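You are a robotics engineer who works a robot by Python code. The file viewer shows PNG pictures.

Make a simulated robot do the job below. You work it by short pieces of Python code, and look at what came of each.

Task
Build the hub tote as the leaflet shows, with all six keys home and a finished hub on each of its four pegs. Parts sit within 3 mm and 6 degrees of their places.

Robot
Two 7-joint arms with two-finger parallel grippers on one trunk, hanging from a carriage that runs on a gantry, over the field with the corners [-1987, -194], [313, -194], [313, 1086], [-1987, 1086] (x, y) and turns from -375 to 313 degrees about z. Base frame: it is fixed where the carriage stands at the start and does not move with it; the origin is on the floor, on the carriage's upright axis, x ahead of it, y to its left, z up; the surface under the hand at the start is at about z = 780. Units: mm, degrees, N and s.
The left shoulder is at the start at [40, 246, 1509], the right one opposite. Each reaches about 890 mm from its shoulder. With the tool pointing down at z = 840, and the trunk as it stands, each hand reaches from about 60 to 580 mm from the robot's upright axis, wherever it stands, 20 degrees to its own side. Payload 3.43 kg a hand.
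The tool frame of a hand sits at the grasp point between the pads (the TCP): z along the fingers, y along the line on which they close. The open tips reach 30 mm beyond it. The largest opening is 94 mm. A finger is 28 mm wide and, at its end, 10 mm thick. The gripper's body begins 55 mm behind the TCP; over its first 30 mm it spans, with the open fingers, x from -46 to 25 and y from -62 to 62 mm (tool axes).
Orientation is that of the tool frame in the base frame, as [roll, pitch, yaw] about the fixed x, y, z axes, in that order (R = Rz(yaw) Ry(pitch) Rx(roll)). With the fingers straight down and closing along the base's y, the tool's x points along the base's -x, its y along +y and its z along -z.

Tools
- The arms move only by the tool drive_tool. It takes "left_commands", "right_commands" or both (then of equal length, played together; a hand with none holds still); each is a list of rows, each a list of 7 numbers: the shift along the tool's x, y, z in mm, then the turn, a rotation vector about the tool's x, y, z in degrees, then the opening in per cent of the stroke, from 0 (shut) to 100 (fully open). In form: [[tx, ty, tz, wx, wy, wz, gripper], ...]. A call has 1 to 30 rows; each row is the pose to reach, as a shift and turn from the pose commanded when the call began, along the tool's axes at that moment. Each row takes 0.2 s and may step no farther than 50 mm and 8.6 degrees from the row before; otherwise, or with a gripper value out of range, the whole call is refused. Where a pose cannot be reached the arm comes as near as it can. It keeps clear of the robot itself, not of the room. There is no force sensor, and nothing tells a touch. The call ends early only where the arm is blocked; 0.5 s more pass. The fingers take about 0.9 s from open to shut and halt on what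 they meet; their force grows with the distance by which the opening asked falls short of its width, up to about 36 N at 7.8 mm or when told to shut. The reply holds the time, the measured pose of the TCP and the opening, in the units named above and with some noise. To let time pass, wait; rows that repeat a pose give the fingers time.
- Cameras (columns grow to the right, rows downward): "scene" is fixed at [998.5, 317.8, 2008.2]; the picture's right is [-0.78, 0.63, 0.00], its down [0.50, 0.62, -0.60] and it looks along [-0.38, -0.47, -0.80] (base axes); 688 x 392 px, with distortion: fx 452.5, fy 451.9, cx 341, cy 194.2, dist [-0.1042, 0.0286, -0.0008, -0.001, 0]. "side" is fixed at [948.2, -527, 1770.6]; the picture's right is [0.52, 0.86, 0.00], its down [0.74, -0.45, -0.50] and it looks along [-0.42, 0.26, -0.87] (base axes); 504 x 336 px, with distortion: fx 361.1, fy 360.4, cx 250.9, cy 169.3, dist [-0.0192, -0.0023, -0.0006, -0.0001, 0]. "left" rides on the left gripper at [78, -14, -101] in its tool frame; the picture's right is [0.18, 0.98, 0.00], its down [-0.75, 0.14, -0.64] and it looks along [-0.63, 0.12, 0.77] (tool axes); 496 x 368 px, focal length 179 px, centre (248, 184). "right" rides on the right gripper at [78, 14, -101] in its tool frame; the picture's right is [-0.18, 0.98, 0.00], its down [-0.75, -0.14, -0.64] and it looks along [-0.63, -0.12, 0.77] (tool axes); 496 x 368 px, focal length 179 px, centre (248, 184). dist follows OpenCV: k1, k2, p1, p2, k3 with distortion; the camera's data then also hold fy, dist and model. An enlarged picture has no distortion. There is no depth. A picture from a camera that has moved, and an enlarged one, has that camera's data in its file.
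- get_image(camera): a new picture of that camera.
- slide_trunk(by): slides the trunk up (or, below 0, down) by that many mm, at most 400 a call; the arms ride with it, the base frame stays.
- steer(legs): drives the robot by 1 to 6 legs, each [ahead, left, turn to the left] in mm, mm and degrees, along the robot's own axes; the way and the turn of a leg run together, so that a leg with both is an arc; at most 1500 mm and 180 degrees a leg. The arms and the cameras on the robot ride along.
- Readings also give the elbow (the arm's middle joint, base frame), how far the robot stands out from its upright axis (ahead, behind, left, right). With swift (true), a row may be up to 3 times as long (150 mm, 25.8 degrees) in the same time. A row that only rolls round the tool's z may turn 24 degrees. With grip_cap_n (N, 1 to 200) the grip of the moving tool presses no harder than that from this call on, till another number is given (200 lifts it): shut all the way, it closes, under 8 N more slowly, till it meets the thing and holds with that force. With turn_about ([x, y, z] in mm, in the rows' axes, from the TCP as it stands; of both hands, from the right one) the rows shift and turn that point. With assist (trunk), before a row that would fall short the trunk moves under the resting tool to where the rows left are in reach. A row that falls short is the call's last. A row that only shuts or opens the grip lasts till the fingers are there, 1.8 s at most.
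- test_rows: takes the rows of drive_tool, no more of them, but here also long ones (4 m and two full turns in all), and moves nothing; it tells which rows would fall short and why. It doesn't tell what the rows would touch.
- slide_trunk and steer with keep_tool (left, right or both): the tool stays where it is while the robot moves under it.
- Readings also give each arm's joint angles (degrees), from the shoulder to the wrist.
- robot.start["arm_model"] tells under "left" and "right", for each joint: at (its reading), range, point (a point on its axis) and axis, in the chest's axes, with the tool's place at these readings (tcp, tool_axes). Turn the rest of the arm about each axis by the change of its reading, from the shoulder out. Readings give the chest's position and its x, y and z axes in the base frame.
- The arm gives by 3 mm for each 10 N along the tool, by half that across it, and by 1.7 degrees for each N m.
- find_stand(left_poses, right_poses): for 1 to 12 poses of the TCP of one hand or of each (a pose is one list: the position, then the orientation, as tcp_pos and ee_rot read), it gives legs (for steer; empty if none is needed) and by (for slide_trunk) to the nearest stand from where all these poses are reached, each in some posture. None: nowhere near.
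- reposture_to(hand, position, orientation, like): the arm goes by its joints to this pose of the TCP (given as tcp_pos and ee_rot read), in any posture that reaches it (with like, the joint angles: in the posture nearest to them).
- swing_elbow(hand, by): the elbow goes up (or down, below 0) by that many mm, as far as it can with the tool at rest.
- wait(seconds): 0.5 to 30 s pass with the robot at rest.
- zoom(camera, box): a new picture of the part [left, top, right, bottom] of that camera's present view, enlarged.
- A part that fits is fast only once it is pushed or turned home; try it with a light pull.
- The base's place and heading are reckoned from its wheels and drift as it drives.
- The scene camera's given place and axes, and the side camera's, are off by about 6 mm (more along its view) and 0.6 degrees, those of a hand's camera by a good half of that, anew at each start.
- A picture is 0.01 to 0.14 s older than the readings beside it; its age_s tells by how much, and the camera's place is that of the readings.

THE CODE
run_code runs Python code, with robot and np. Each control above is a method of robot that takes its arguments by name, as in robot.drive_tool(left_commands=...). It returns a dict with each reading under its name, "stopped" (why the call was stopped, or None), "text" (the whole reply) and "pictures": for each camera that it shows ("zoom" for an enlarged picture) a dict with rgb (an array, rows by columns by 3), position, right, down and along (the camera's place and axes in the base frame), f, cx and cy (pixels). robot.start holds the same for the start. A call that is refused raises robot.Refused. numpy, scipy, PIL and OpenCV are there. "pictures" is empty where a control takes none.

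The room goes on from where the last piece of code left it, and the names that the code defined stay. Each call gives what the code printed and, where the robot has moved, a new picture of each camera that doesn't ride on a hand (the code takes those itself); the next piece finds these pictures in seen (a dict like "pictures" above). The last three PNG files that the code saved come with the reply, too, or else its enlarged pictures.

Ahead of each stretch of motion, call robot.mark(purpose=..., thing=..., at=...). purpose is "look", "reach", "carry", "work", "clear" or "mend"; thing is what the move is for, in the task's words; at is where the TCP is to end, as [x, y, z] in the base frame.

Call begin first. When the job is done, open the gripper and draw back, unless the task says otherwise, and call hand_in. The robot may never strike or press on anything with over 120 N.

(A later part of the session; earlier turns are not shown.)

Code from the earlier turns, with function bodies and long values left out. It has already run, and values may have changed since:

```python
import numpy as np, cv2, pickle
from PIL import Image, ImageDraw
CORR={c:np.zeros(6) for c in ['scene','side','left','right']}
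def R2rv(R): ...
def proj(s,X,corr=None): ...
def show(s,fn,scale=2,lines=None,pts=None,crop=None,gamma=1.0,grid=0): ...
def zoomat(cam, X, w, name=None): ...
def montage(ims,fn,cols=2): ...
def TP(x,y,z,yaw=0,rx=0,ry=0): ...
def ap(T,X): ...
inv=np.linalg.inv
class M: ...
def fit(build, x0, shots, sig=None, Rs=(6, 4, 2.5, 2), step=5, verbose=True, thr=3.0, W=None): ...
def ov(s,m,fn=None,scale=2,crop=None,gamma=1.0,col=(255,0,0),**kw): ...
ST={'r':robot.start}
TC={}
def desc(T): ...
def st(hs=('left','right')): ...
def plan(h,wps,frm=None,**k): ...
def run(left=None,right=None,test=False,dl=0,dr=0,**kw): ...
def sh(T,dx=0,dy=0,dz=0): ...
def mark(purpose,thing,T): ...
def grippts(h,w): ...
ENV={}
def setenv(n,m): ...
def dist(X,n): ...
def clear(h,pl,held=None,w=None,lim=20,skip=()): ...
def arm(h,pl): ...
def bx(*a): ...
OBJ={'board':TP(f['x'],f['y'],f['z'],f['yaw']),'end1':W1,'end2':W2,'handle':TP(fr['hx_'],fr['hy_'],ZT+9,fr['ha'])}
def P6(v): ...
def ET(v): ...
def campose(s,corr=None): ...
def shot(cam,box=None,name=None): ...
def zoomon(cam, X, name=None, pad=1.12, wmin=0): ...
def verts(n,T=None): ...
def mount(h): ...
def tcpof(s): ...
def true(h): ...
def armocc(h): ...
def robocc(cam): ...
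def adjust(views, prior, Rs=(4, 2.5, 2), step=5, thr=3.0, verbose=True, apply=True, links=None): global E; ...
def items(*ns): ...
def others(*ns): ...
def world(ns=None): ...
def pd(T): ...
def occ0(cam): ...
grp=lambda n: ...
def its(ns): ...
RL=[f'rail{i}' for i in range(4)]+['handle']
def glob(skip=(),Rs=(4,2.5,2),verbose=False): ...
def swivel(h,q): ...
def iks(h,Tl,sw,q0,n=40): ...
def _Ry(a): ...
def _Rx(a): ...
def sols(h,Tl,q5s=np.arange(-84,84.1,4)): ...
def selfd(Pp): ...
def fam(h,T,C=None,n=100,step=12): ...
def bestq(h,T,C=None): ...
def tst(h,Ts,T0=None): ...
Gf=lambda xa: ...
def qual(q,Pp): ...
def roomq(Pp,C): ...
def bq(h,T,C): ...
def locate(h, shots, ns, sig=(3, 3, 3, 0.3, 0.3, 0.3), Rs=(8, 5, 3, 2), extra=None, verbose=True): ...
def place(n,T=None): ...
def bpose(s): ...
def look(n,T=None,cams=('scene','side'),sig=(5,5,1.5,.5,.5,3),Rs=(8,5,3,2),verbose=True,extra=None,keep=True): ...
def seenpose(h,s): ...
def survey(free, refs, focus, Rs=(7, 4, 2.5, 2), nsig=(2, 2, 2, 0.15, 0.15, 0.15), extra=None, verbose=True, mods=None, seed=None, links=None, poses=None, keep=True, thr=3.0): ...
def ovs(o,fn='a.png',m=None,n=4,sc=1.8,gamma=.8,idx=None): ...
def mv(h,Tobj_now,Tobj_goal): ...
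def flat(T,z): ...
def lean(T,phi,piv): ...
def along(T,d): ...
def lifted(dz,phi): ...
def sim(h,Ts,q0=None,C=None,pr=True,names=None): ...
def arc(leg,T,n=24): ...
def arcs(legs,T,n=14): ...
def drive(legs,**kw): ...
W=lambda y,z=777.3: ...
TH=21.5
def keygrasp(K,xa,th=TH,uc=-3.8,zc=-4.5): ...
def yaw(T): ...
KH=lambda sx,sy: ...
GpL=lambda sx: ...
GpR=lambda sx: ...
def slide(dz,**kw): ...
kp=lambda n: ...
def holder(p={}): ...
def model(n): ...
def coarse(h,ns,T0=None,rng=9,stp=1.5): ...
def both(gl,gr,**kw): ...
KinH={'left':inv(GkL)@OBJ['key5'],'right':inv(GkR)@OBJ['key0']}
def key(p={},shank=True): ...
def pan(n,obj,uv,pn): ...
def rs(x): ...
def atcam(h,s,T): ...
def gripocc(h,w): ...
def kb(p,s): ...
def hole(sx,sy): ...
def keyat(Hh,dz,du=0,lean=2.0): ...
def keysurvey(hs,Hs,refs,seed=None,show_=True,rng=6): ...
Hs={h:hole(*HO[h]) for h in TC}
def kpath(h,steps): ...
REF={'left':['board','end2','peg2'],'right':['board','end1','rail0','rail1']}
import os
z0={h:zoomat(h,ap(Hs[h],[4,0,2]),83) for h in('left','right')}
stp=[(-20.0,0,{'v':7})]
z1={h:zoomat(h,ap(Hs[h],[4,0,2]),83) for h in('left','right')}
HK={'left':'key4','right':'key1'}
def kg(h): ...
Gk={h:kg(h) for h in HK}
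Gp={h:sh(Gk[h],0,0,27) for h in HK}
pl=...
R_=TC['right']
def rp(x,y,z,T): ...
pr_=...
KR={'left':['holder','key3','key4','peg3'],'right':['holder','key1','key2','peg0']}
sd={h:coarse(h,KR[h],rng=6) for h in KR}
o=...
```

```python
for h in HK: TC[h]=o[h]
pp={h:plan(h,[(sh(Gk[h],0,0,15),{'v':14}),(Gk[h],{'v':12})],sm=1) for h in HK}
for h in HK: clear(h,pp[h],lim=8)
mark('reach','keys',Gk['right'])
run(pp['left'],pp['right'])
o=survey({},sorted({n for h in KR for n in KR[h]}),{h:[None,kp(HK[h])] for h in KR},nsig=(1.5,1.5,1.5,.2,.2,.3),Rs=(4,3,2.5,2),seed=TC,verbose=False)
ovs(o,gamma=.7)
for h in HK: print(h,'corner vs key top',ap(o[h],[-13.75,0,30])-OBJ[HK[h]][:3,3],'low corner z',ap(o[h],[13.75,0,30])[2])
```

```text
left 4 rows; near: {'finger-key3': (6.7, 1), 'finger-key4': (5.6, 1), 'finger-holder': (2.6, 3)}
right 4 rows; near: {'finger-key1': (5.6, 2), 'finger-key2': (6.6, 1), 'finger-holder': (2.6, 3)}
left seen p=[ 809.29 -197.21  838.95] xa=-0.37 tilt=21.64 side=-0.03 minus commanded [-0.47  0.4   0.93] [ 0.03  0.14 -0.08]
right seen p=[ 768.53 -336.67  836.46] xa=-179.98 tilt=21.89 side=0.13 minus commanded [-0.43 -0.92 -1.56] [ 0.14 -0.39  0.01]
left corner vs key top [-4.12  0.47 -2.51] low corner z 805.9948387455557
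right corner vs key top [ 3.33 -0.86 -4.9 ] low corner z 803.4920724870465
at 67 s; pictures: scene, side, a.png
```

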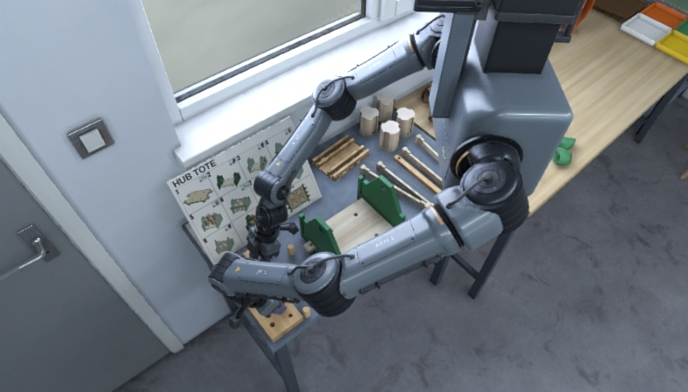

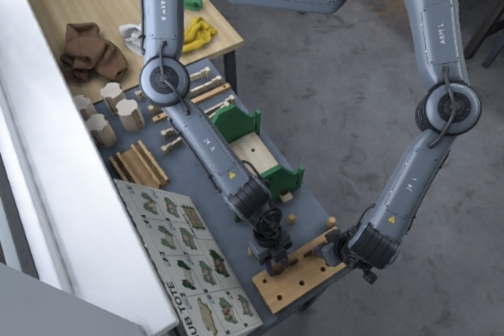

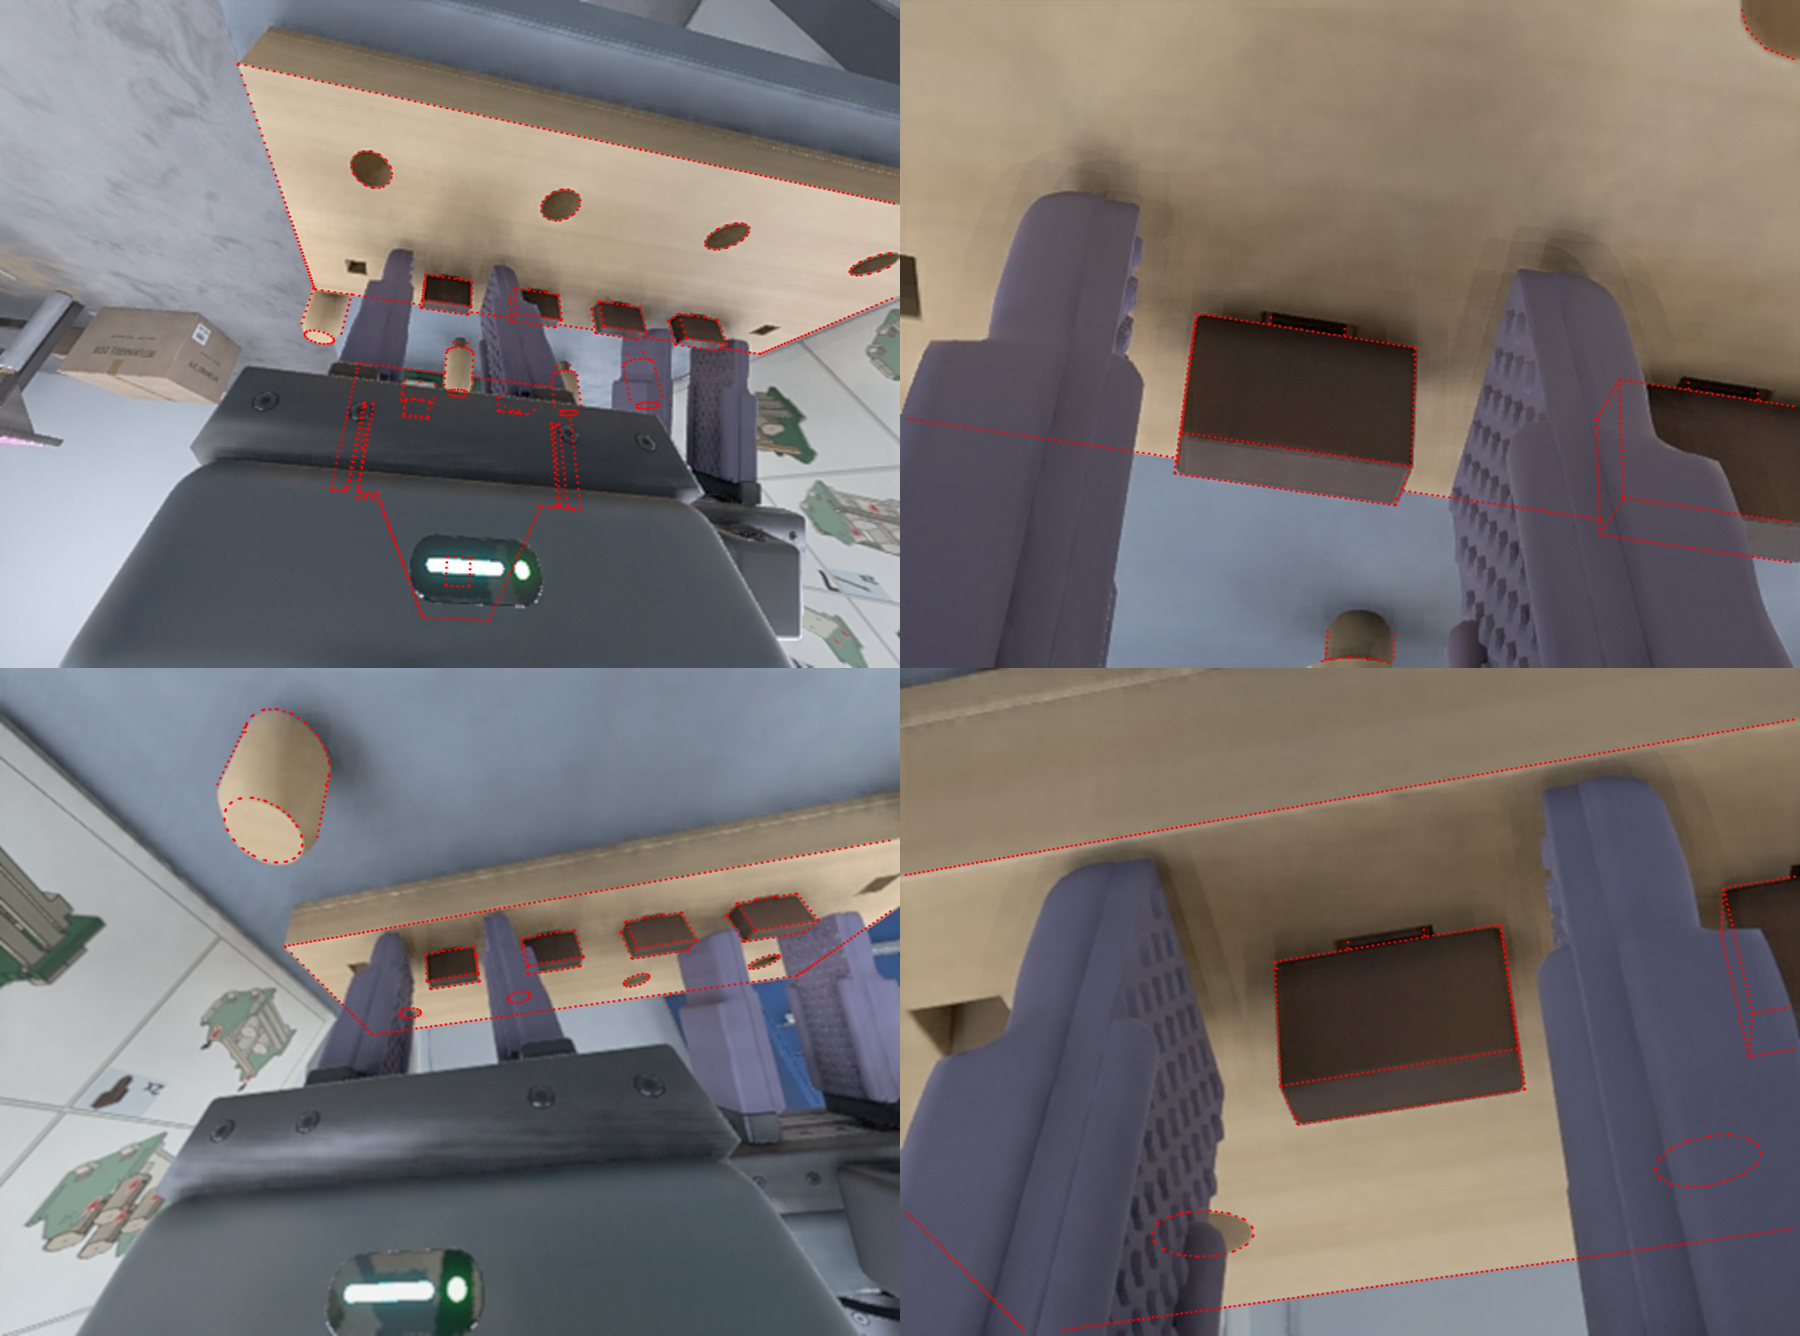

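```python
lib10='''
CORR['tool']=np.zeros(6)
def totool(s,h):
    z=dict(s); T=mount(h)@P6(CORR[h]); z.update(cam='tool',pos=T[:3,3],R=T[:3,:3]); z.pop('nz',None); return z
def tshot(h,X=None,pad=1.2):
    s=totool(shot(h),h)
    if X is None: return s
    H,W=s['rgb'].shape[:2]; u=np.clip(proj(s,X),0,[W,H]); lo,hi=u.min(0),u.max(0); c=(lo+hi)/2
    w=min(max((hi[0]-lo[0])*pad,(hi[1]-lo[1])*pad*W/H,W/6+1),W); hh=w*H/W
    l=min(max(c[0]-w/2,0),W-w); t=min(max(c[1]-hh/2,0),H-hh)
    return totool(shot(h,[l,t,l+w,t+hh]),h) if w<W*.93 else s
def fingocc(w):
    m=M()
    for s in(1,-1): m.box(-14,14,s*(w/2-0.1),s*(w/2+10.5),4,30.5,False); m.box(-15,15,s*(w/2-1.5),s*(w/2+15),-45,6,False)
    m.box(-25,25,-50,50,-106,-53.5,False); return m
def inhand(h,m,T0,sig=(1,.5,1,2,2,2),Rs=(6,4,2.5,2),X=None,thr=3.0,n=2,verbose=True):
    X=ap(T0,np.concatenate(m.S)) if X is None else X
    ss=[tshot(h,X) for i in range(n)]; oc=fingocc(ST['r'][h+'_grip_width']); ks=['x','y','z','a','b','c']
    f=lambda p:T0@P6([p[k] for k in ks])
    p=fit(lambda p:m.tf(f(p))+oc,{k:0 for k in ks},ss,sig={k:max(s,1e-3) for k,s in zip(ks,sig)},Rs=Rs,thr=thr,verbose=verbose)
    T=f(p); return T,ov(ss[0],m.tf(T)+oc,None,1.7,gamma=.6)
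def rp(x,y,z,T): T=T.copy(); T[:3,3]=[x,y,z]; return T
'''
open('lib10.py','w').write(lib10); exec(lib10)
mark('reach','keys',TC['right'])
both(0,0); st()
ims=[]
for h in HK:
    TC[h]=o[h]
    K=OBJ[HK[h]]@(TP(0,0,0,180) if h=='right' else np.eye(4))
    K0=inv(o[h])@K; K0[1,3]=0; print(h,K0[:3,3],R2rv(K0[:3,:3]))
    KinH[h],im=inhand(h,key(),K0,sig=(.3,.5,.3,1,1,1)); ims.append(im); print(KinH[h][:3,3],R2rv(KinH[h][:3,:3]))
montage(ims,'a.png')
```

```text
left p=[ 806.96 -196.43  841.9 ] xa=-0.13 tilt=21.40 side=0.17 w 22.6 q [63.6, 21.5, -100.4, 47.4, -67.2, 14.8, -23.7]
right p=[ 765.95 -334.62  840.  ] xa=-179.87 tilt=22.20 side=0.09 w 22.9 q [60.6, -1.9, -102.9, 48.5, -38.8, -16.8, 93.3]
t 68.2 chest [303.9, -33.9, 1395.8] base [304.0, -34.8, -40.4]
left [-10.84   0.    26.15] [176.76  -0.11 -33.78]
n [91, 88] med|r| 0.21 x=-0.25(0.20) y=0.01(0.09) z=0.10(0.14) a=0.21(0.37) b=-1.02(0.26) c=0.35(0.54)
[-11.1   -0.01  26.15] [-176.4     0.71   35.33]
right [-12.49   0.    24.22] [-176.59    0.02   34.16]
n [77, 75] med|r| 0.25 x=-0.27(0.22) y=-0.06(0.09) z=0.20(0.13) a=-0.09(0.38) b=-3.09(0.29) c=0.11(0.64)
[-12.81   0.06  24.13] [-175.71    0.16   38.93]
at 68 s; pictures: scene, side, a.png
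```

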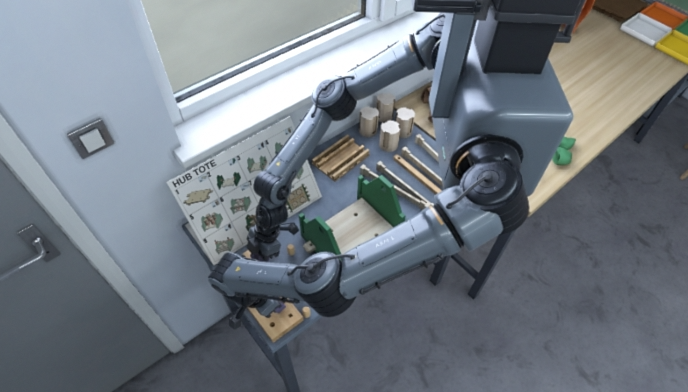

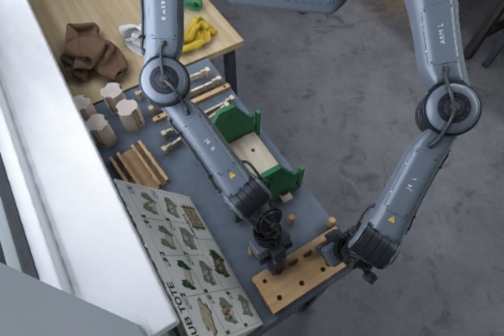

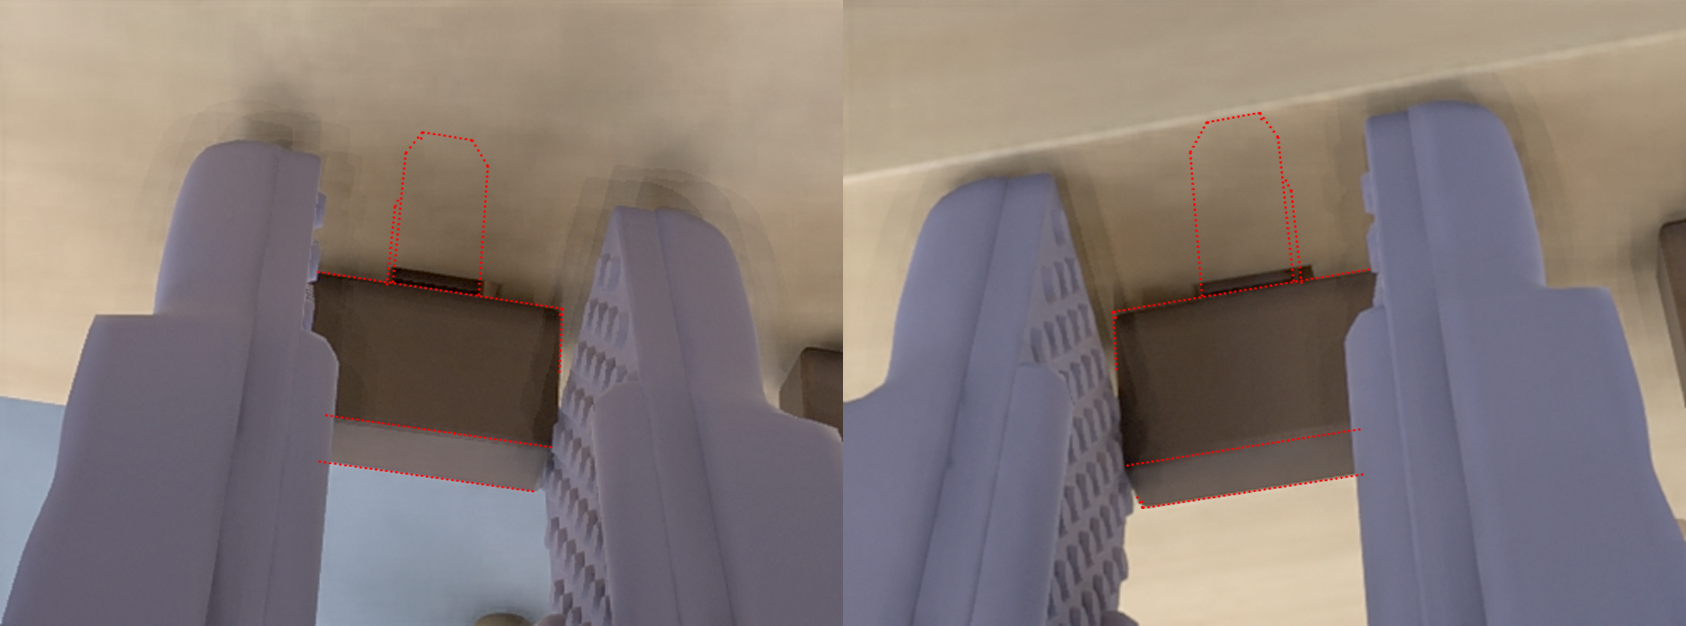

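```python
for h in HK:
    K=OBJ[HK[h]]@(TP(0,0,0,180) if h=='right' else np.eye(4)); K0=inv(o[h])@K; K0[1,3]=0; KinH[h]=K0
HO={'left':(1,1),'right':(-1,-1)}; Hs={h:hole(*HO[h]) for h in HO}
Hv={h:keyat(Hs[h],7,4.5)@inv(KinH[h]) for h in HK}
for h in HK: print(desc(Hv[h]))
L_=TC['left']; R_=TC['right']
pl=plan('left',[(sh(L_,0,0,24),{'v':16}),(sh(L_,0,0,50),{'v':26}),(sh(L_,-25,0,62),{'n':3}),(sh(Hv['left'],40,15,32),{'n':9}),(sh(Hv['left'],5,0,14),{'n':2.5}),(Hv['left'],{'v':12})])
pr_=plan('right',[(sh(R_,0,0,24),{'v':16}),(sh(R_,0,0,50),{'v':26}),(rp(745,-412,912,R_),{}),(rp(330,-412,912,R_),{'v':46}),(rp(300,-400,912,Hv['right']),{}),(rp(302,-235,903,Hv['right']),{'v':44}),(sh(Hv['right'],-5,0,14),{'v':25}),(Hv['right'],{'v':12})])
for h,p in(('left',pl),('right',pr_)): clear(h,p,held=key().tf(KinH[h]),w=23,skip=(HK[h],),lim=14)
run(pl,pr_,test=True)
n=max(len(pl[1]),len(pr_[1]))
def handgap(pl,pr_,dl=0,dr=0):
    a=[pl[0]]*dl+[t for t,g in pl[1]]; b=[pr_[0]]*dr+[t for t,g in pr_[1]]; n=max(len(a),len(b)); a+=[a[-1]]*(n-len(a)); b+=[b[-1]]*(n-len(b))
    from scipy.spatial import cKDTree
    A=np.r_[grippts('left',40)]; B=np.r_[grippts('right',40)]
    return [int(cKDTree(ap(x,A)).query(ap(y,B[::3]))[0].min()) for x,y in zip(a,b)]
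print(handgap(pl,pr_))
```

```text
p=[ 631.76 -296.06  872.46] xa=-0.56 tilt=23.64 side=-0.02
p=[ 320.63 -193.47  869.94] xa=179.54 tilt=23.89 side=0.12
left 20 rows; near: {'finger-holder': (6.2, 0), 'finger-key3': (13.2, 1), 'held-table': (8.8, 0), 'held-holder': (-12.3, 0), 'finger-end2': (7.2, 19), 'held-end2': (5.8, 19), 'body-end2': (12.3, 19), 'held-board': (6.8, 19)}
right 23 rows; near: {'finger-holder': (3.6, 0), 'finger-key2': (13.6, 0), 'held-table': (8.8, 0), 'held-holder': (-12.3, 0), 'finger-end1': (8.0, 22), 'held-end1': (5.8, 22), 'held-board': (6.8, 22), 'body-end1': (13.5, 22)}
test 23 rows: every row is in reach
[55, 55, 58, 78, 110, 134, 150, 169, 183, 202, 224, 250, 277, 305, 323, 316, 301, 289, 283, 277, 272, 269, 267]
at 68 s; pictures: scene, side
```

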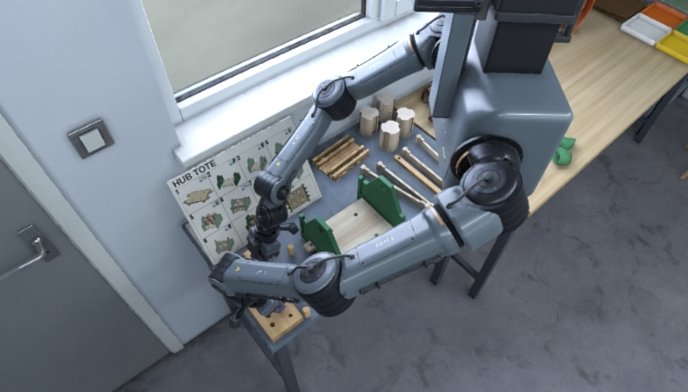

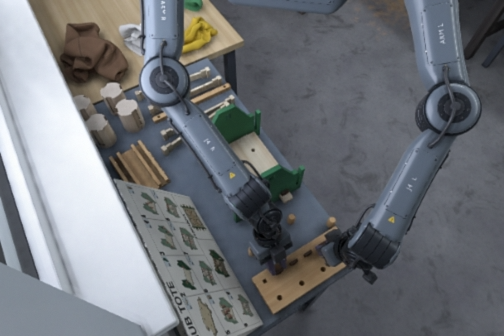

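```python
Hr_=sh(Hv['right'],2,1.5,3.5)
pr_=plan('right',[(sh(R_,0,0,24),{'v':16}),(sh(R_,0,0,50),{'v':26}),(rp(745,-412,912,R_),{}),(rp(330,-412,912,R_),{'v':46}),(rp(300,-400,912,Hr_),{}),(rp(304,-235,906,Hr_),{'v':44}),(sh(Hr_,-5,0,14),{'v':25}),(Hr_,{'v':12})])
mark('carry','keys',Hr_)
run(pl,pr_); st()
ims=[]
for h in HK:
    KinH[h],im=inhand(h,key(),KinH[h],sig=(.3,.5,.3,1,.5,1)); ims.append(im); print(KinH[h][:3,3],R2rv(KinH[h][:3,:3]))
montage(ims,'b.png')
REF={'left':['board','end2','peg1','peg2','key5'],'right':['board','end1','rail0','rail1','key0']}
o=keysurvey(['left','right'],Hs,REF,rng=6)
```

```text
left p=[ 629.75 -294.81  874.5 ] xa=-0.62 tilt=23.50 side=0.17 w 22.6 q [61.0, 12.2, -93.7, 65.2, -68.3, 2.2, -0.5]
right p=[ 318.26 -193.29  874.2 ] xa=179.74 tilt=24.20 side=0.08 w 22.9 q [21.3, 47.2, -121.5, 127.1, 51.4, -56.8, 22.2]
t 73.3 chest [304.0, -34.7, 1397.2] base [304.0, -34.8, -40.4]
n [134, 133] med|r| 0.25 x=0.24(0.19) y=-0.08(0.07) z=0.45(0.13) a=0.44(0.16) b=-0.64(0.18) c=0.02(0.27)
[-10.78   0.08  25.64] [-176.23    0.28   34.69]
n [146, 145] med|r| 0.22 x=-0.08(0.18) y=-0.14(0.06) z=0.26(0.11) a=0.58(0.13) b=-0.36(0.17) c=0.03(0.23)
[-12.66   0.14  24.01] [-175.93    0.25   34.61]
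left coarse (np.float64(11.459706306436185), array([0. , 1.5, 0. ]))
right coarse (np.float64(6.068947140508311), array([-3. ,  0. , -1.5]))
left seen p=[ 631.65 -295.32  872.59] xa=-0.76 tilt=23.75 side=0.23 minus commanded [-0.1   0.74  0.13] [-0.28  0.12 -0.2 ]
right seen p=[ 320.66 -192.88  870.97] xa=179.41 tilt=23.81 side=0.06 minus commanded [-1.97 -0.91 -2.47] [-0.06  0.09 -0.12]
left key tip in hole frame [4.93 0.75 7.61] top [ 5.83  0.64 42.49] rot [ 0.17  1.48 -0.19]
right key tip in hole frame [ 4.7  -0.28  8.25] top [ 5.64 -0.67 43.14] rot [ 0.65  1.55 -0.1 ]
at 73 s; pictures: scene, side, b.png, a.png
```

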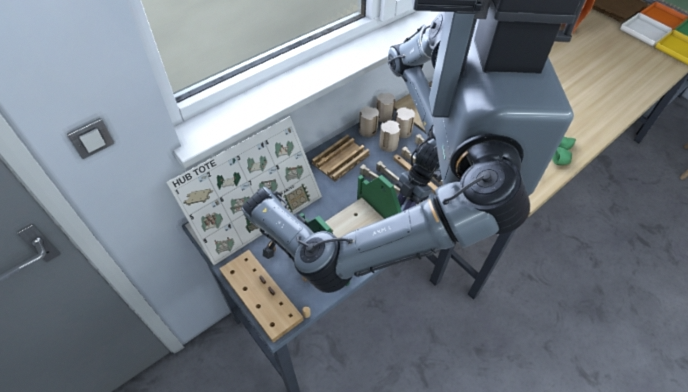

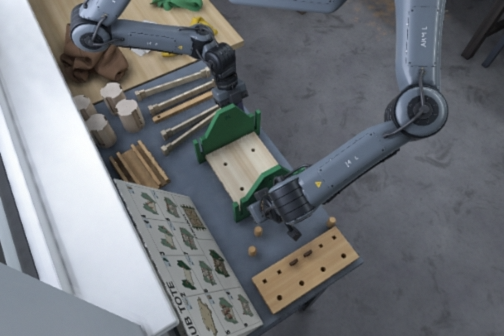

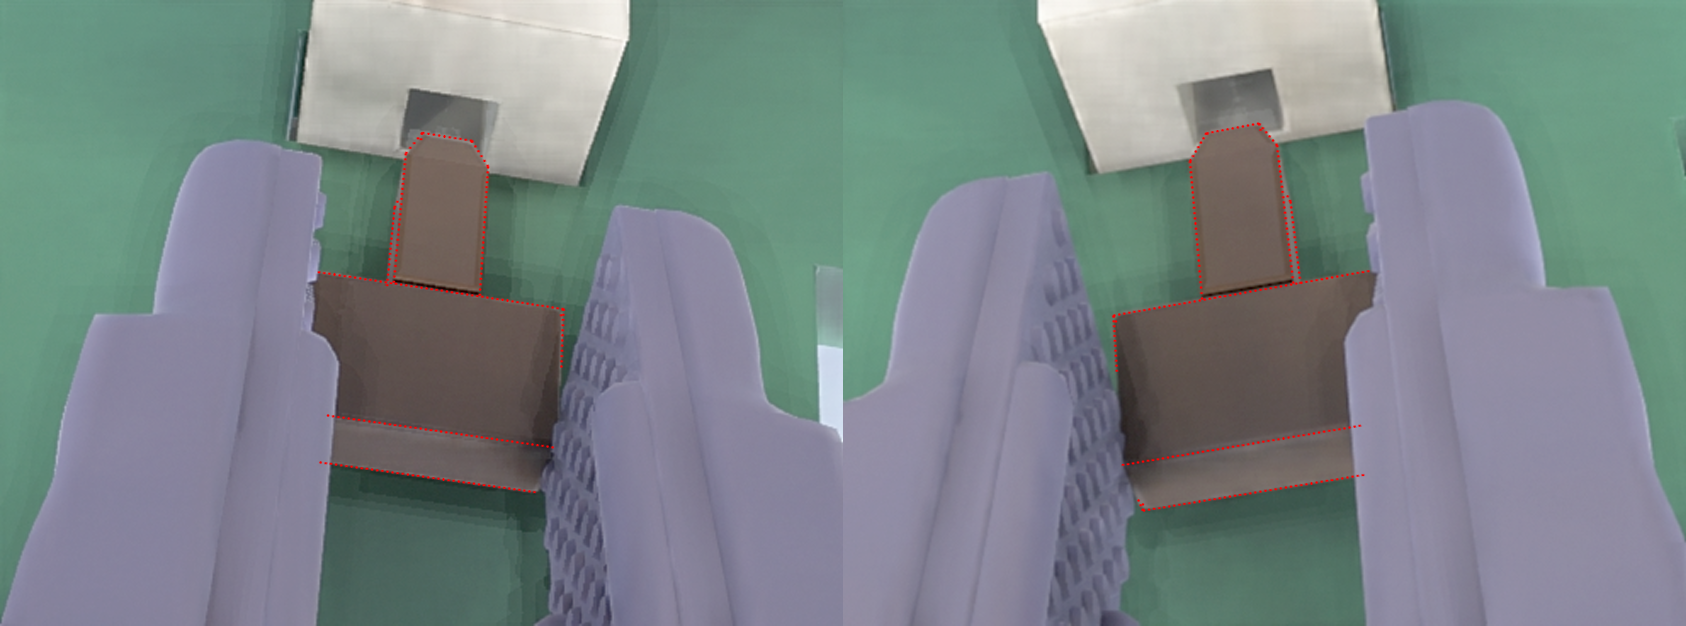

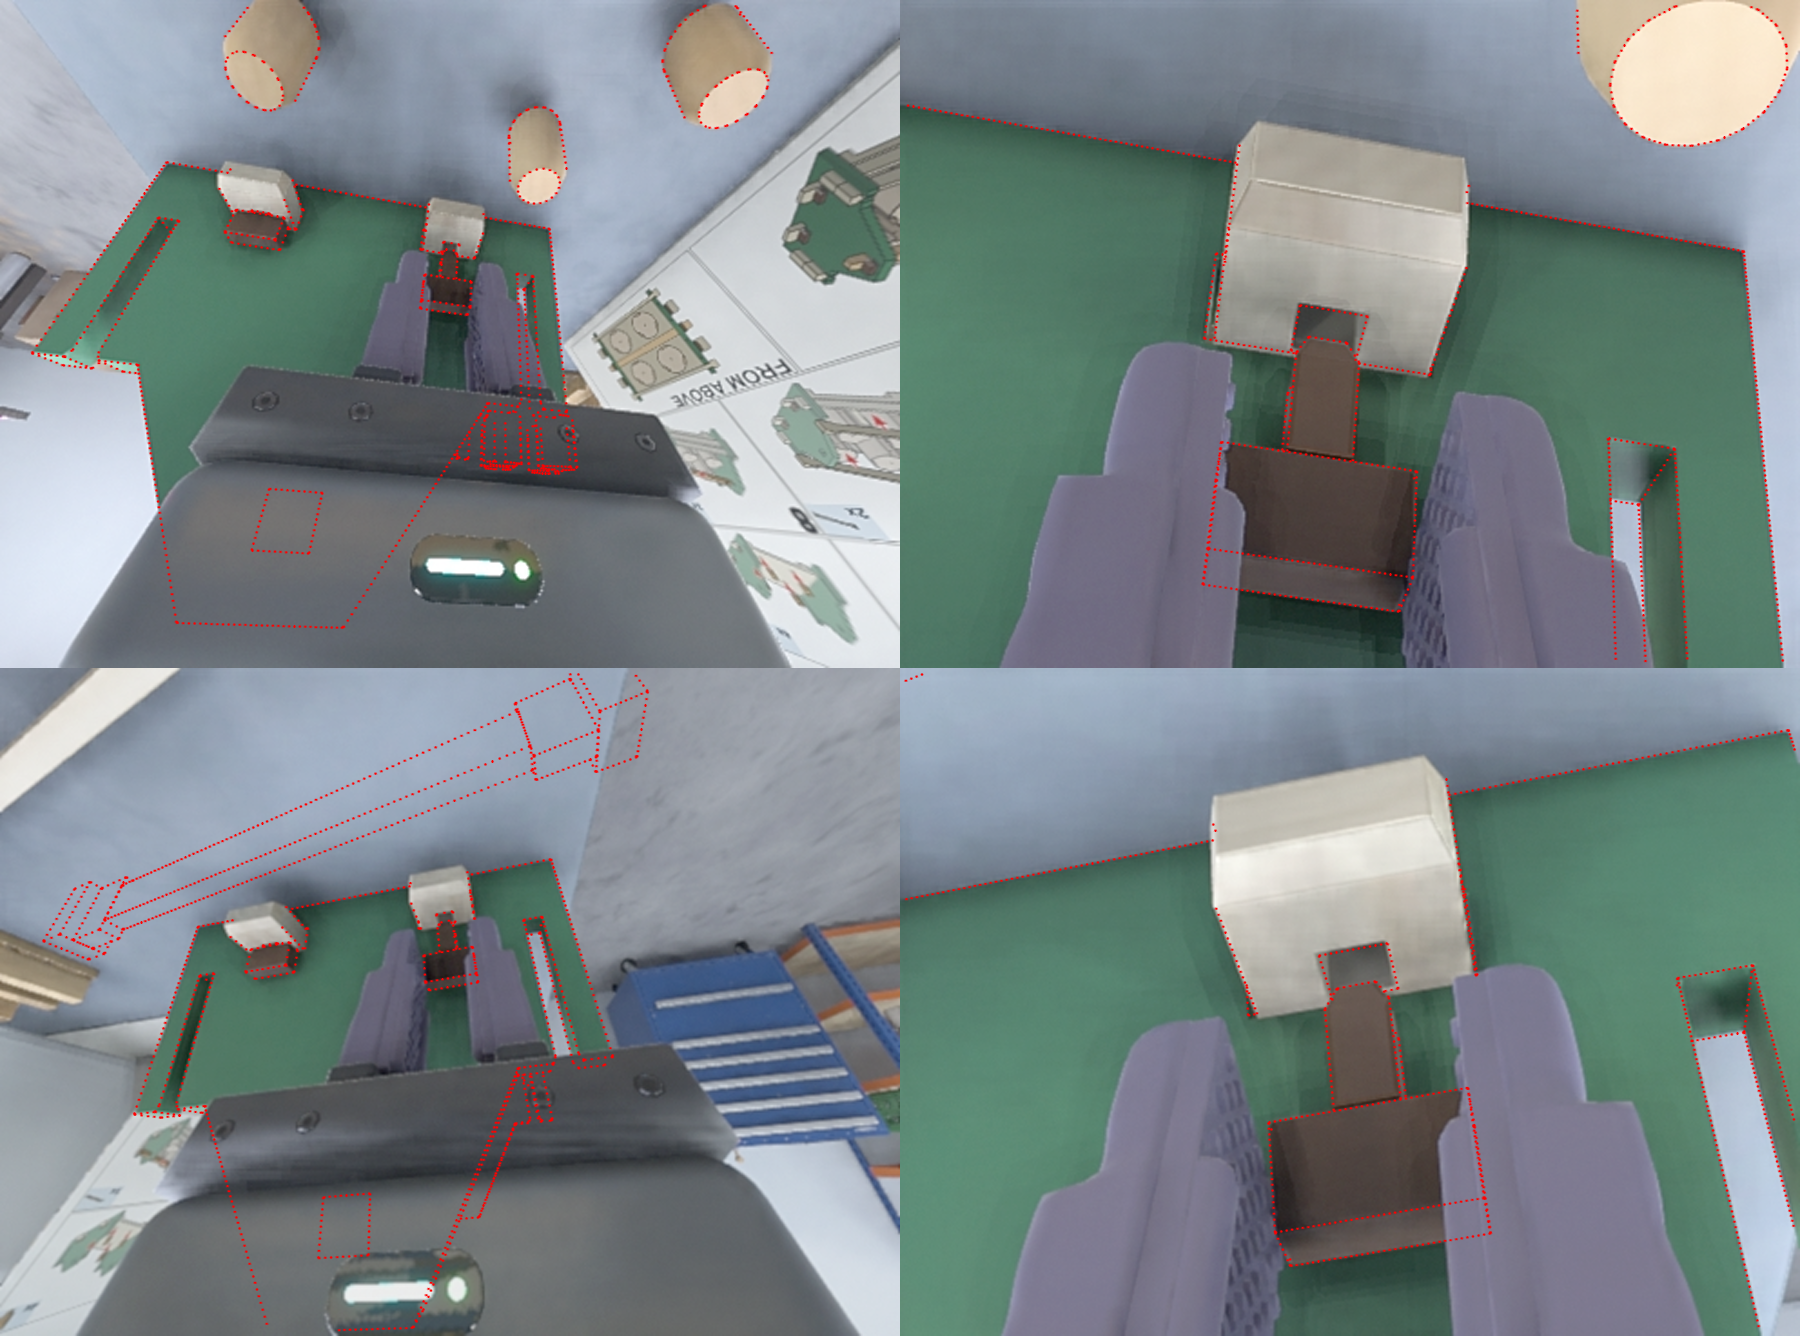

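```python
import json,glob
fs=sorted(glob.glob('pics/*_side.png')); print(fs[-10:])
fr=sorted(glob.glob('pics/*_right.png')); print(fr[-16:])
print(open(fs[-1].replace('.png','.json')).read()[:600] if os.path.exists(fs[-1].replace('.png','.json')) else 'nojson')
ims=[]
for f in fs[-9:]:
    a=np.array(Image.open(f).convert('RGB'))[50:200,100:300]; a=cv2.resize(a,None,fx=3,fy=3,interpolation=cv2.INTER_CUBIC); cv2.putText(a,f,(5,20),0,.6,(255,255,0),2); ims.append(a)
montage(ims,'a.png',3)
z=[zoomon(c,np.concatenate([verts(n) for n in RL]),c+'R',pad=1.2) for c in('scene','side')]
montage([ov(s,world(RL+['handle','end1']),None,1.6) for s in z],'b.png')
```

```text
['pics/386_side.png', 'pics/404_side.png', 'pics/422_side.png', 'pics/437_side.png', 'pics/439_side.png', 'pics/451_side.png', 'pics/461_side.png', 'pics/471_side.png', 'pics/473_side.png', 'pics/493_side.png']
['pics/435_right.png', 'pics/442_right.png', 'pics/447_right.png', 'pics/448_right.png', 'pics/449_right.png', 'pics/457_right.png', 'pics/458_right.png', 'pics/459_right.png', 'pics/467_right.png', 'pics/469_right.png', 'pics/479_right.png', 'pics/481_right.png', 'pics/484_right.png', 'pics/489_right.png', 'pics/490_right.png', 'pics/491_right.png']
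{"position": [948.2, -527.0, 1770.6], "right": [0.517, 0.856, 0.0], "down": [0.7436, -0.4491, -0.4954], "along": [-0.424, 0.2561, -0.8687], "f": 361.1, "cx": 250.9, "cy": 169.3, "fy": 360.4, "dist": [-0.0192, -0.0023, -0.0006, -0.0001, 0], "model": "radial", "age_s": 0.1}
at 73 s; pictures: a.png
```

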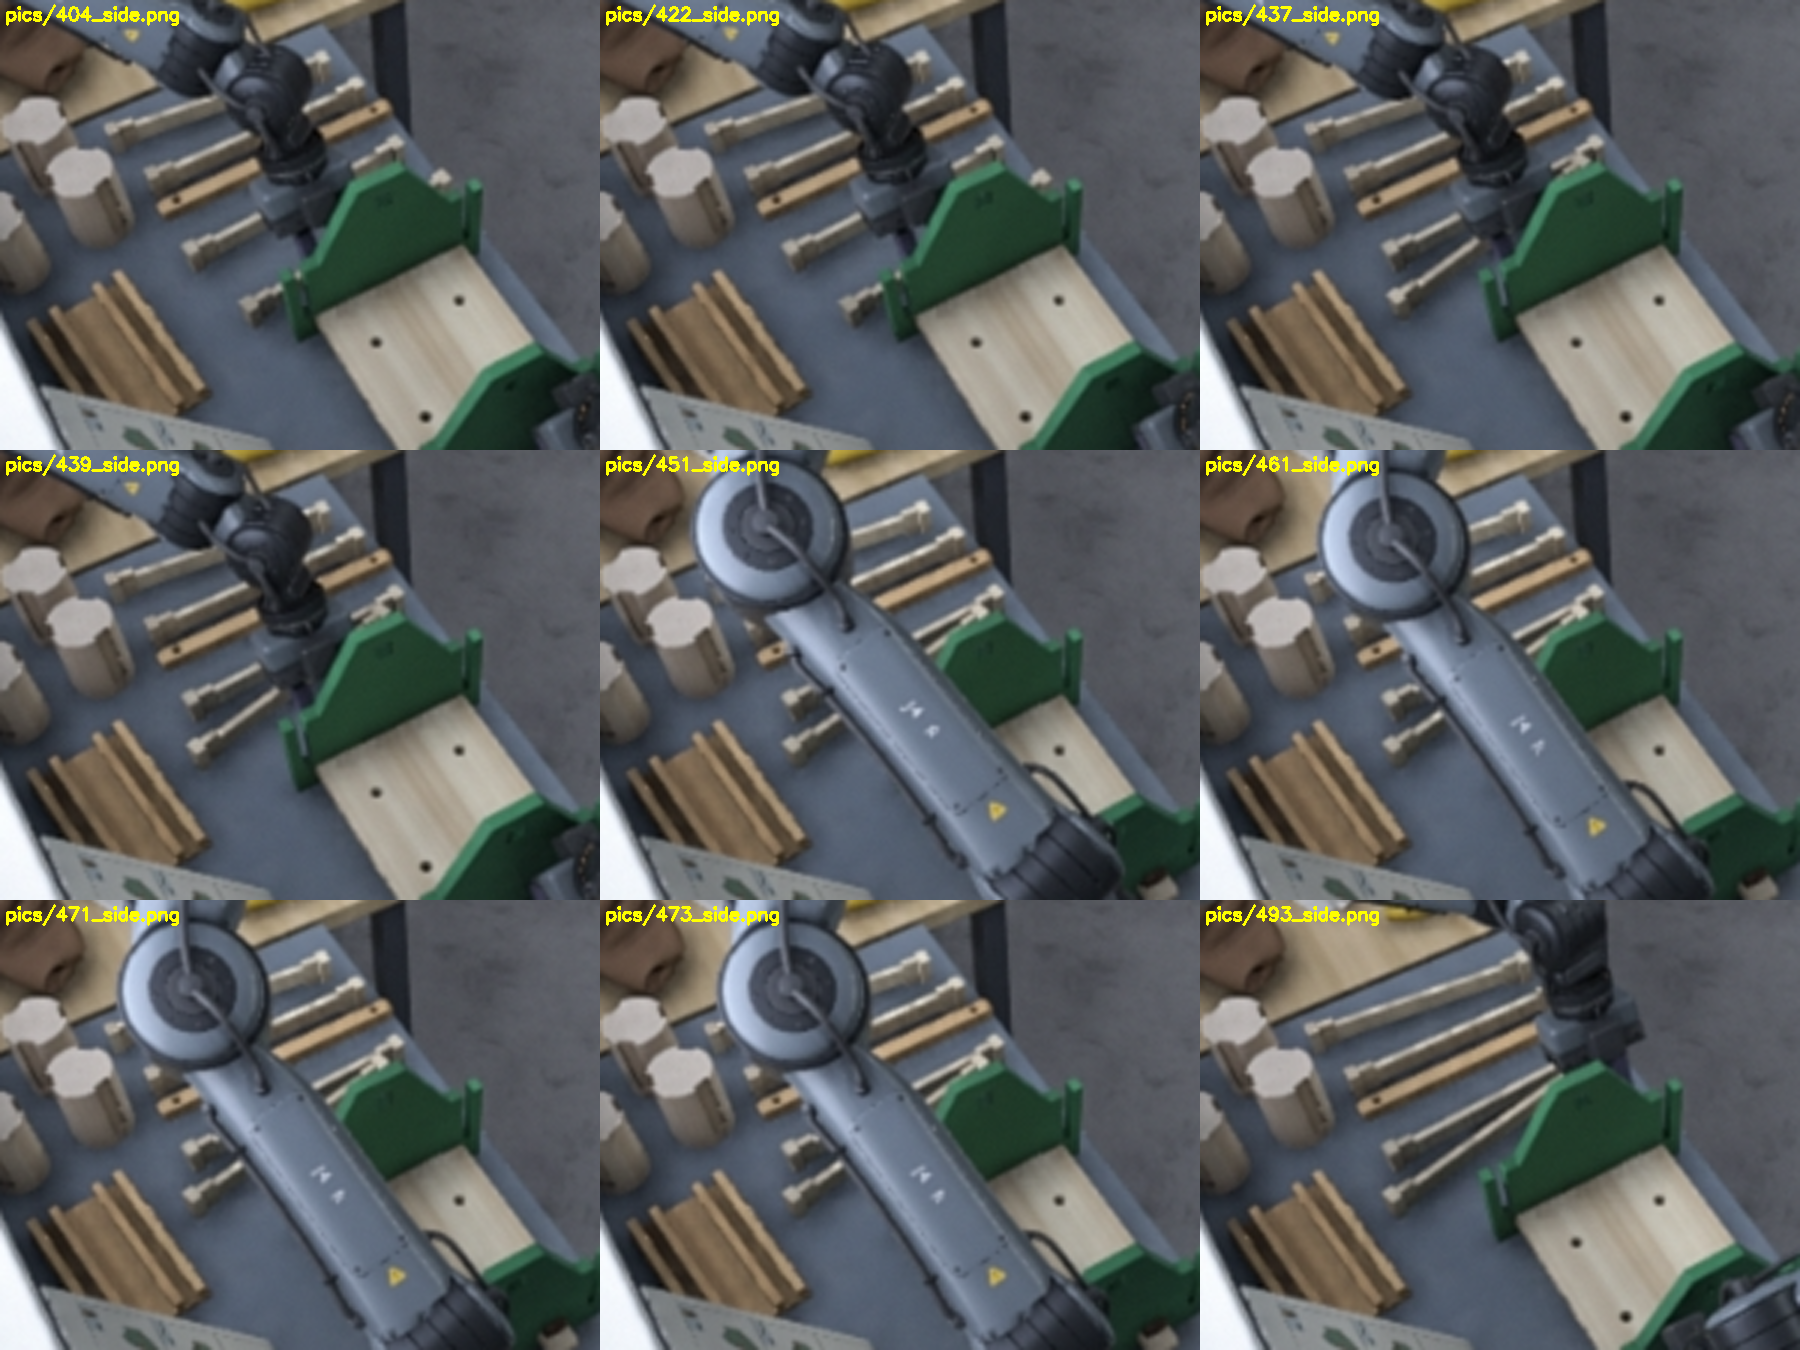

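```python
place('rail0',TP(250,-275,OBJ['rail0'][2,3],14))
REF={'left':['board','end2','peg1','peg2','key5'],'right':['board','end1','key0']}
o=keysurvey(['left','right'],Hs,REF,seed={h:o[h] for h in HK},show_=False)
for h in HK: TC[h]=o[h]
stp=[(2.5,0.1,{'v':6}),(-7,0,{'v':5})]
pl,pr_=kpath('left',stp),kpath('right',stp)
mark('carry','keys',pr_[1][-1][0])
run(pl,pr_)
o=keysurvey(['left','right'],Hs,REF,seed=TC)
```

```text
left seen p=[ 631.66 -295.32  872.58] xa=-0.77 tilt=23.76 side=0.23 minus commanded [-0.1   0.74  0.12] [-0.28  0.13 -0.21]
right seen p=[ 320.77 -192.82  870.92] xa=179.38 tilt=23.77 side=0.05 minus commanded [-1.86 -0.85 -2.52] [-0.08  0.12 -0.16]
left key tip in hole frame [4.93 0.74 7.6 ] top [ 5.83  0.64 42.48] rot [ 0.17  1.49 -0.2 ]
right key tip in hole frame [ 4.62 -0.3   8.19] top [ 5.54 -0.71 43.08] rot [ 0.67  1.51 -0.14]
left seen p=[ 627.18 -296.13  857.97] xa=-0.22 tilt=24.25 side=0.24 minus commanded [-0.04 -0.33  0.18] [ 0.15 -0.03  0.34]
right seen p=[ 324.45 -193.46  856.53] xa=179.49 tilt=24.29 side=0.58 minus commanded [-0.49  0.36  0.99] [-0.08 -0.03 -0.03]
left key tip in hole frame [-0.01 -0.31 -6.83] top [ 1.19 -0.4  28.05] rot [0.15 1.97 0.34]
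right key tip in hole frame [ 0.46 -0.27 -5.99] top [ 1.7  -0.32 28.89] rot [ 0.08  2.03 -0.03]
at 75 s; pictures: scene, side, a.png
```

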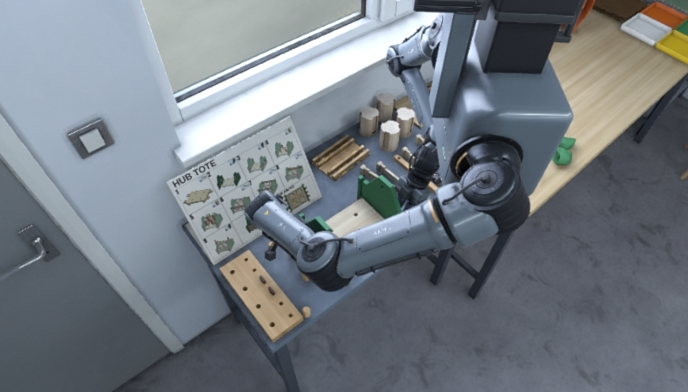

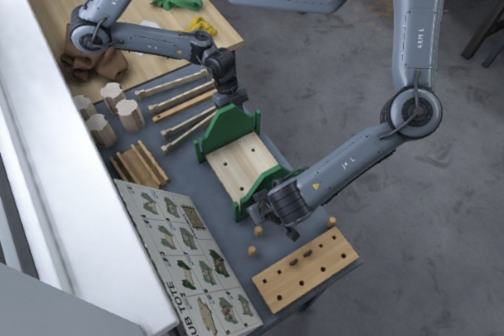

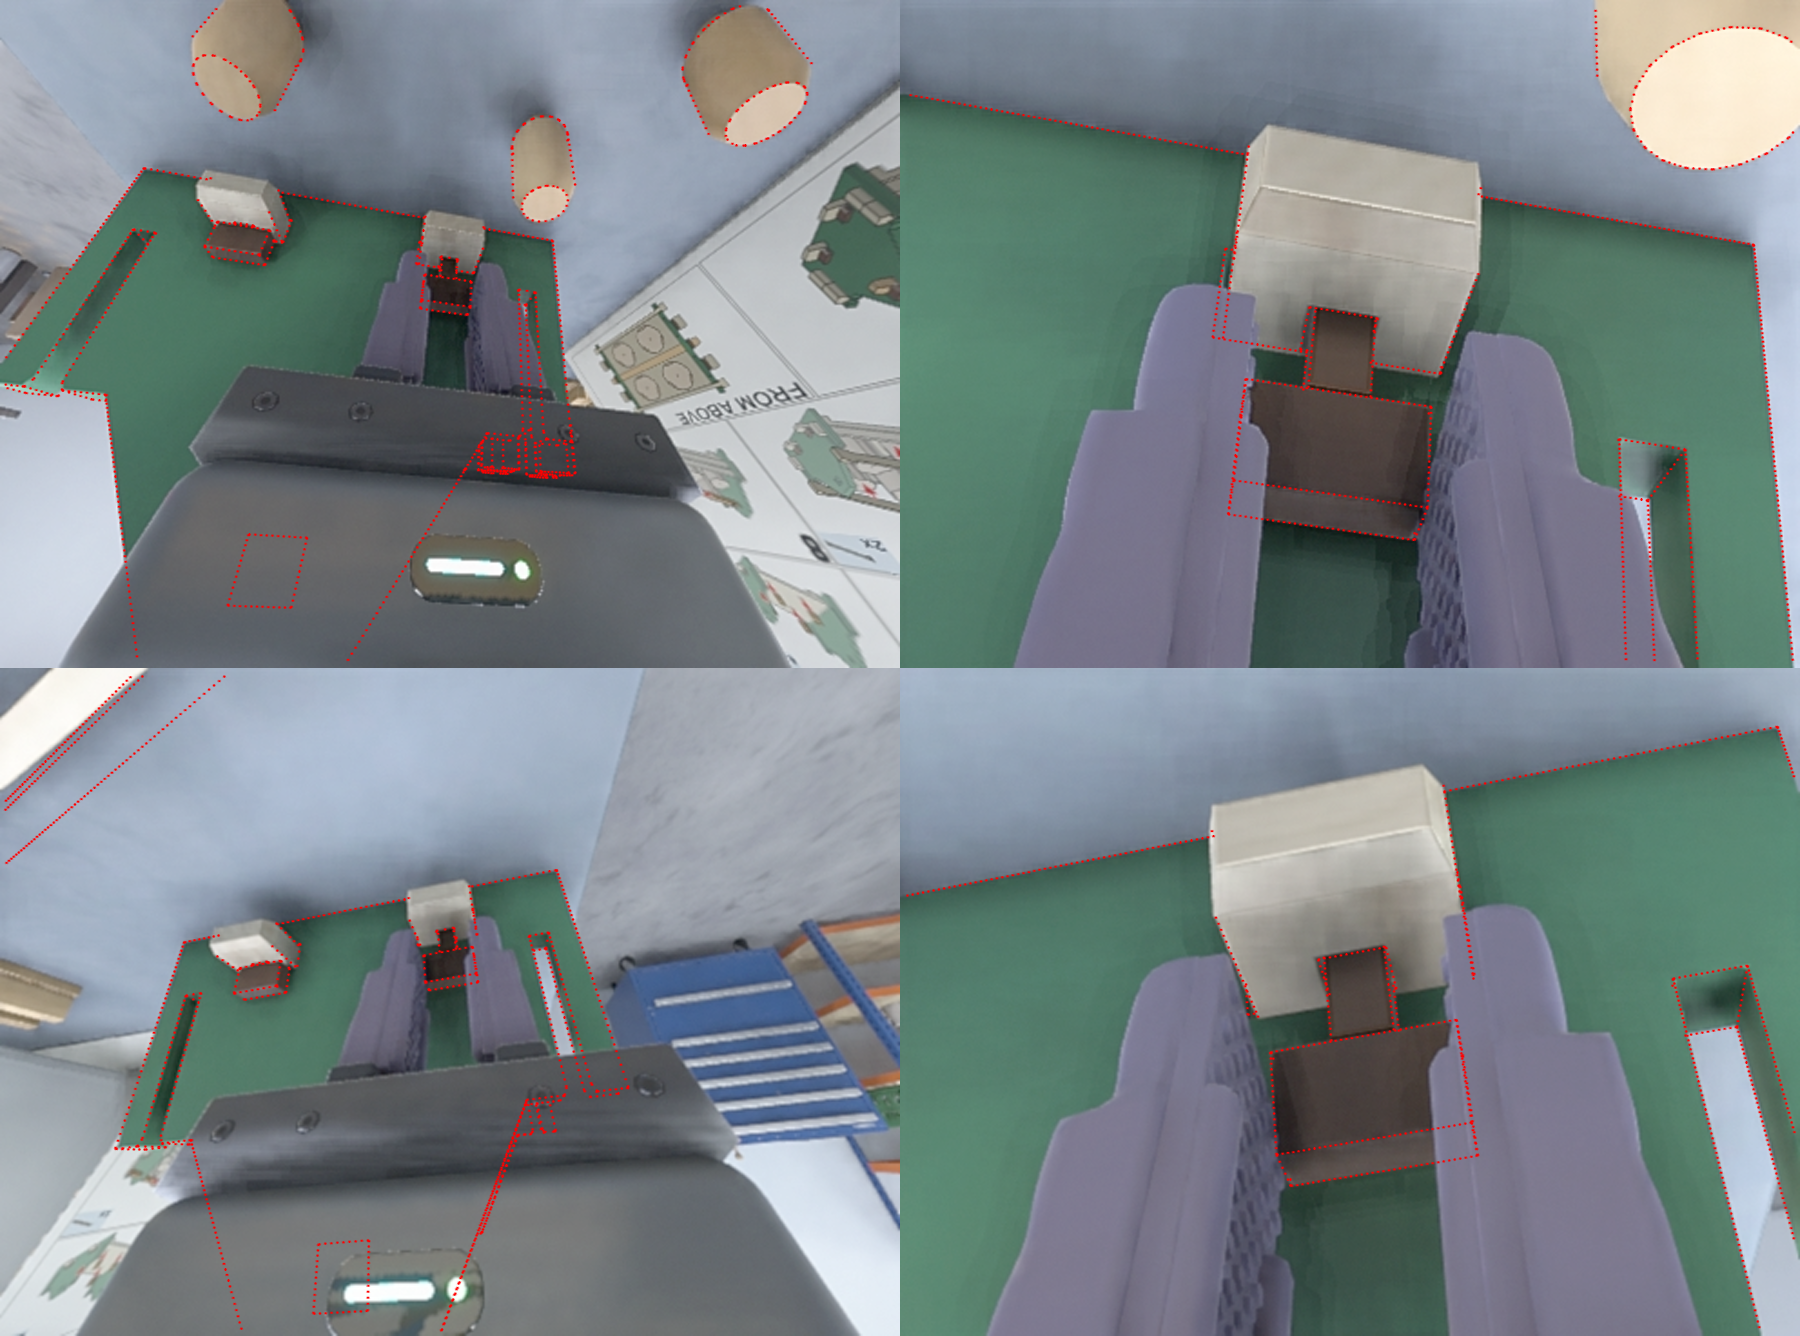

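```python
for h in HK: TC[h]=sh(TC[h],0,0,o[h][2,3]-TC[h][2,3])
stp=[(-17,0,{'v':7}),(-25.5,0,{'v':4})]
pl,pr_=kpath('left',stp),kpath('right',stp)
mark('work','keys: press home in the tenons',pr_[1][-1][0])
run(pl,pr_)
o=keysurvey(['left','right'],Hs,REF,seed={h:sh(TC[h],0,0,6.8) for h in TC})
stp=[(-16.5,0,{'v':8})]
pl,pr_=kpath('left',stp),kpath('right',stp)
mark('work','keys: check with a light pull',pr_[1][-1][0])
z0={h:zoomat(h,ap(Hs[h],[4,0,2]),83) for h in('left','right')}
run(pl,pr_)
o=keysurvey(['left','right'],Hs,REF,seed=TC,show_=False)
z1={h:zoomat(h,ap(Hs[h],[4,0,2]),83) for h in('left','right')}
montage([show(z[h],None,1.4,gamma=.6) for h in('left','right') for z in(z0,z1)],'b.png')
```

```text
left seen p=[ 626.78 -295.64  845.05] xa=-0.48 tilt=24.93 side=0.04 minus commanded [-0.44  0.16  5.76] [0.38 0.65 0.07]
right seen p=[ 325.94 -193.61  842.88] xa=179.37 tilt=24.54 side=0.58 minus commanded [1.   0.21 5.85] [-0.09 -0.29 -0.17]
left key tip in hole frame [ -1.06   0.48 -19.49] top [ 0.56  0.25 15.37] rot [0.38 2.66 0.08]
right key tip in hole frame [ -1.25  -0.07 -19.54] top [ 0.14 -0.13 15.33] rot [ 0.09  2.29 -0.16]
left seen p=[ 626.94 -295.23  847.3 ] xa=-0.26 tilt=24.37 side=0.19 minus commanded [-0.27  0.58 -0.99] [0.21 0.1  0.3 ]
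right seen p=[ 325.57 -193.86  845.82] xa=179.46 tilt=24.33 side=0.59 minus commanded [ 0.63 -0.04 -0.22] [-0.08 -0.08 -0.07]
left key tip in hole frame [ -0.37   0.66 -17.46] top [ 0.91  0.54 17.42] rot [0.2 2.1 0.3]
right key tip in hole frame [ -0.7    0.13 -16.69] top [ 0.57  0.08 18.19] rot [ 0.08  2.08 -0.06]
at 77 s; pictures: scene, side, a.png, b.png
```

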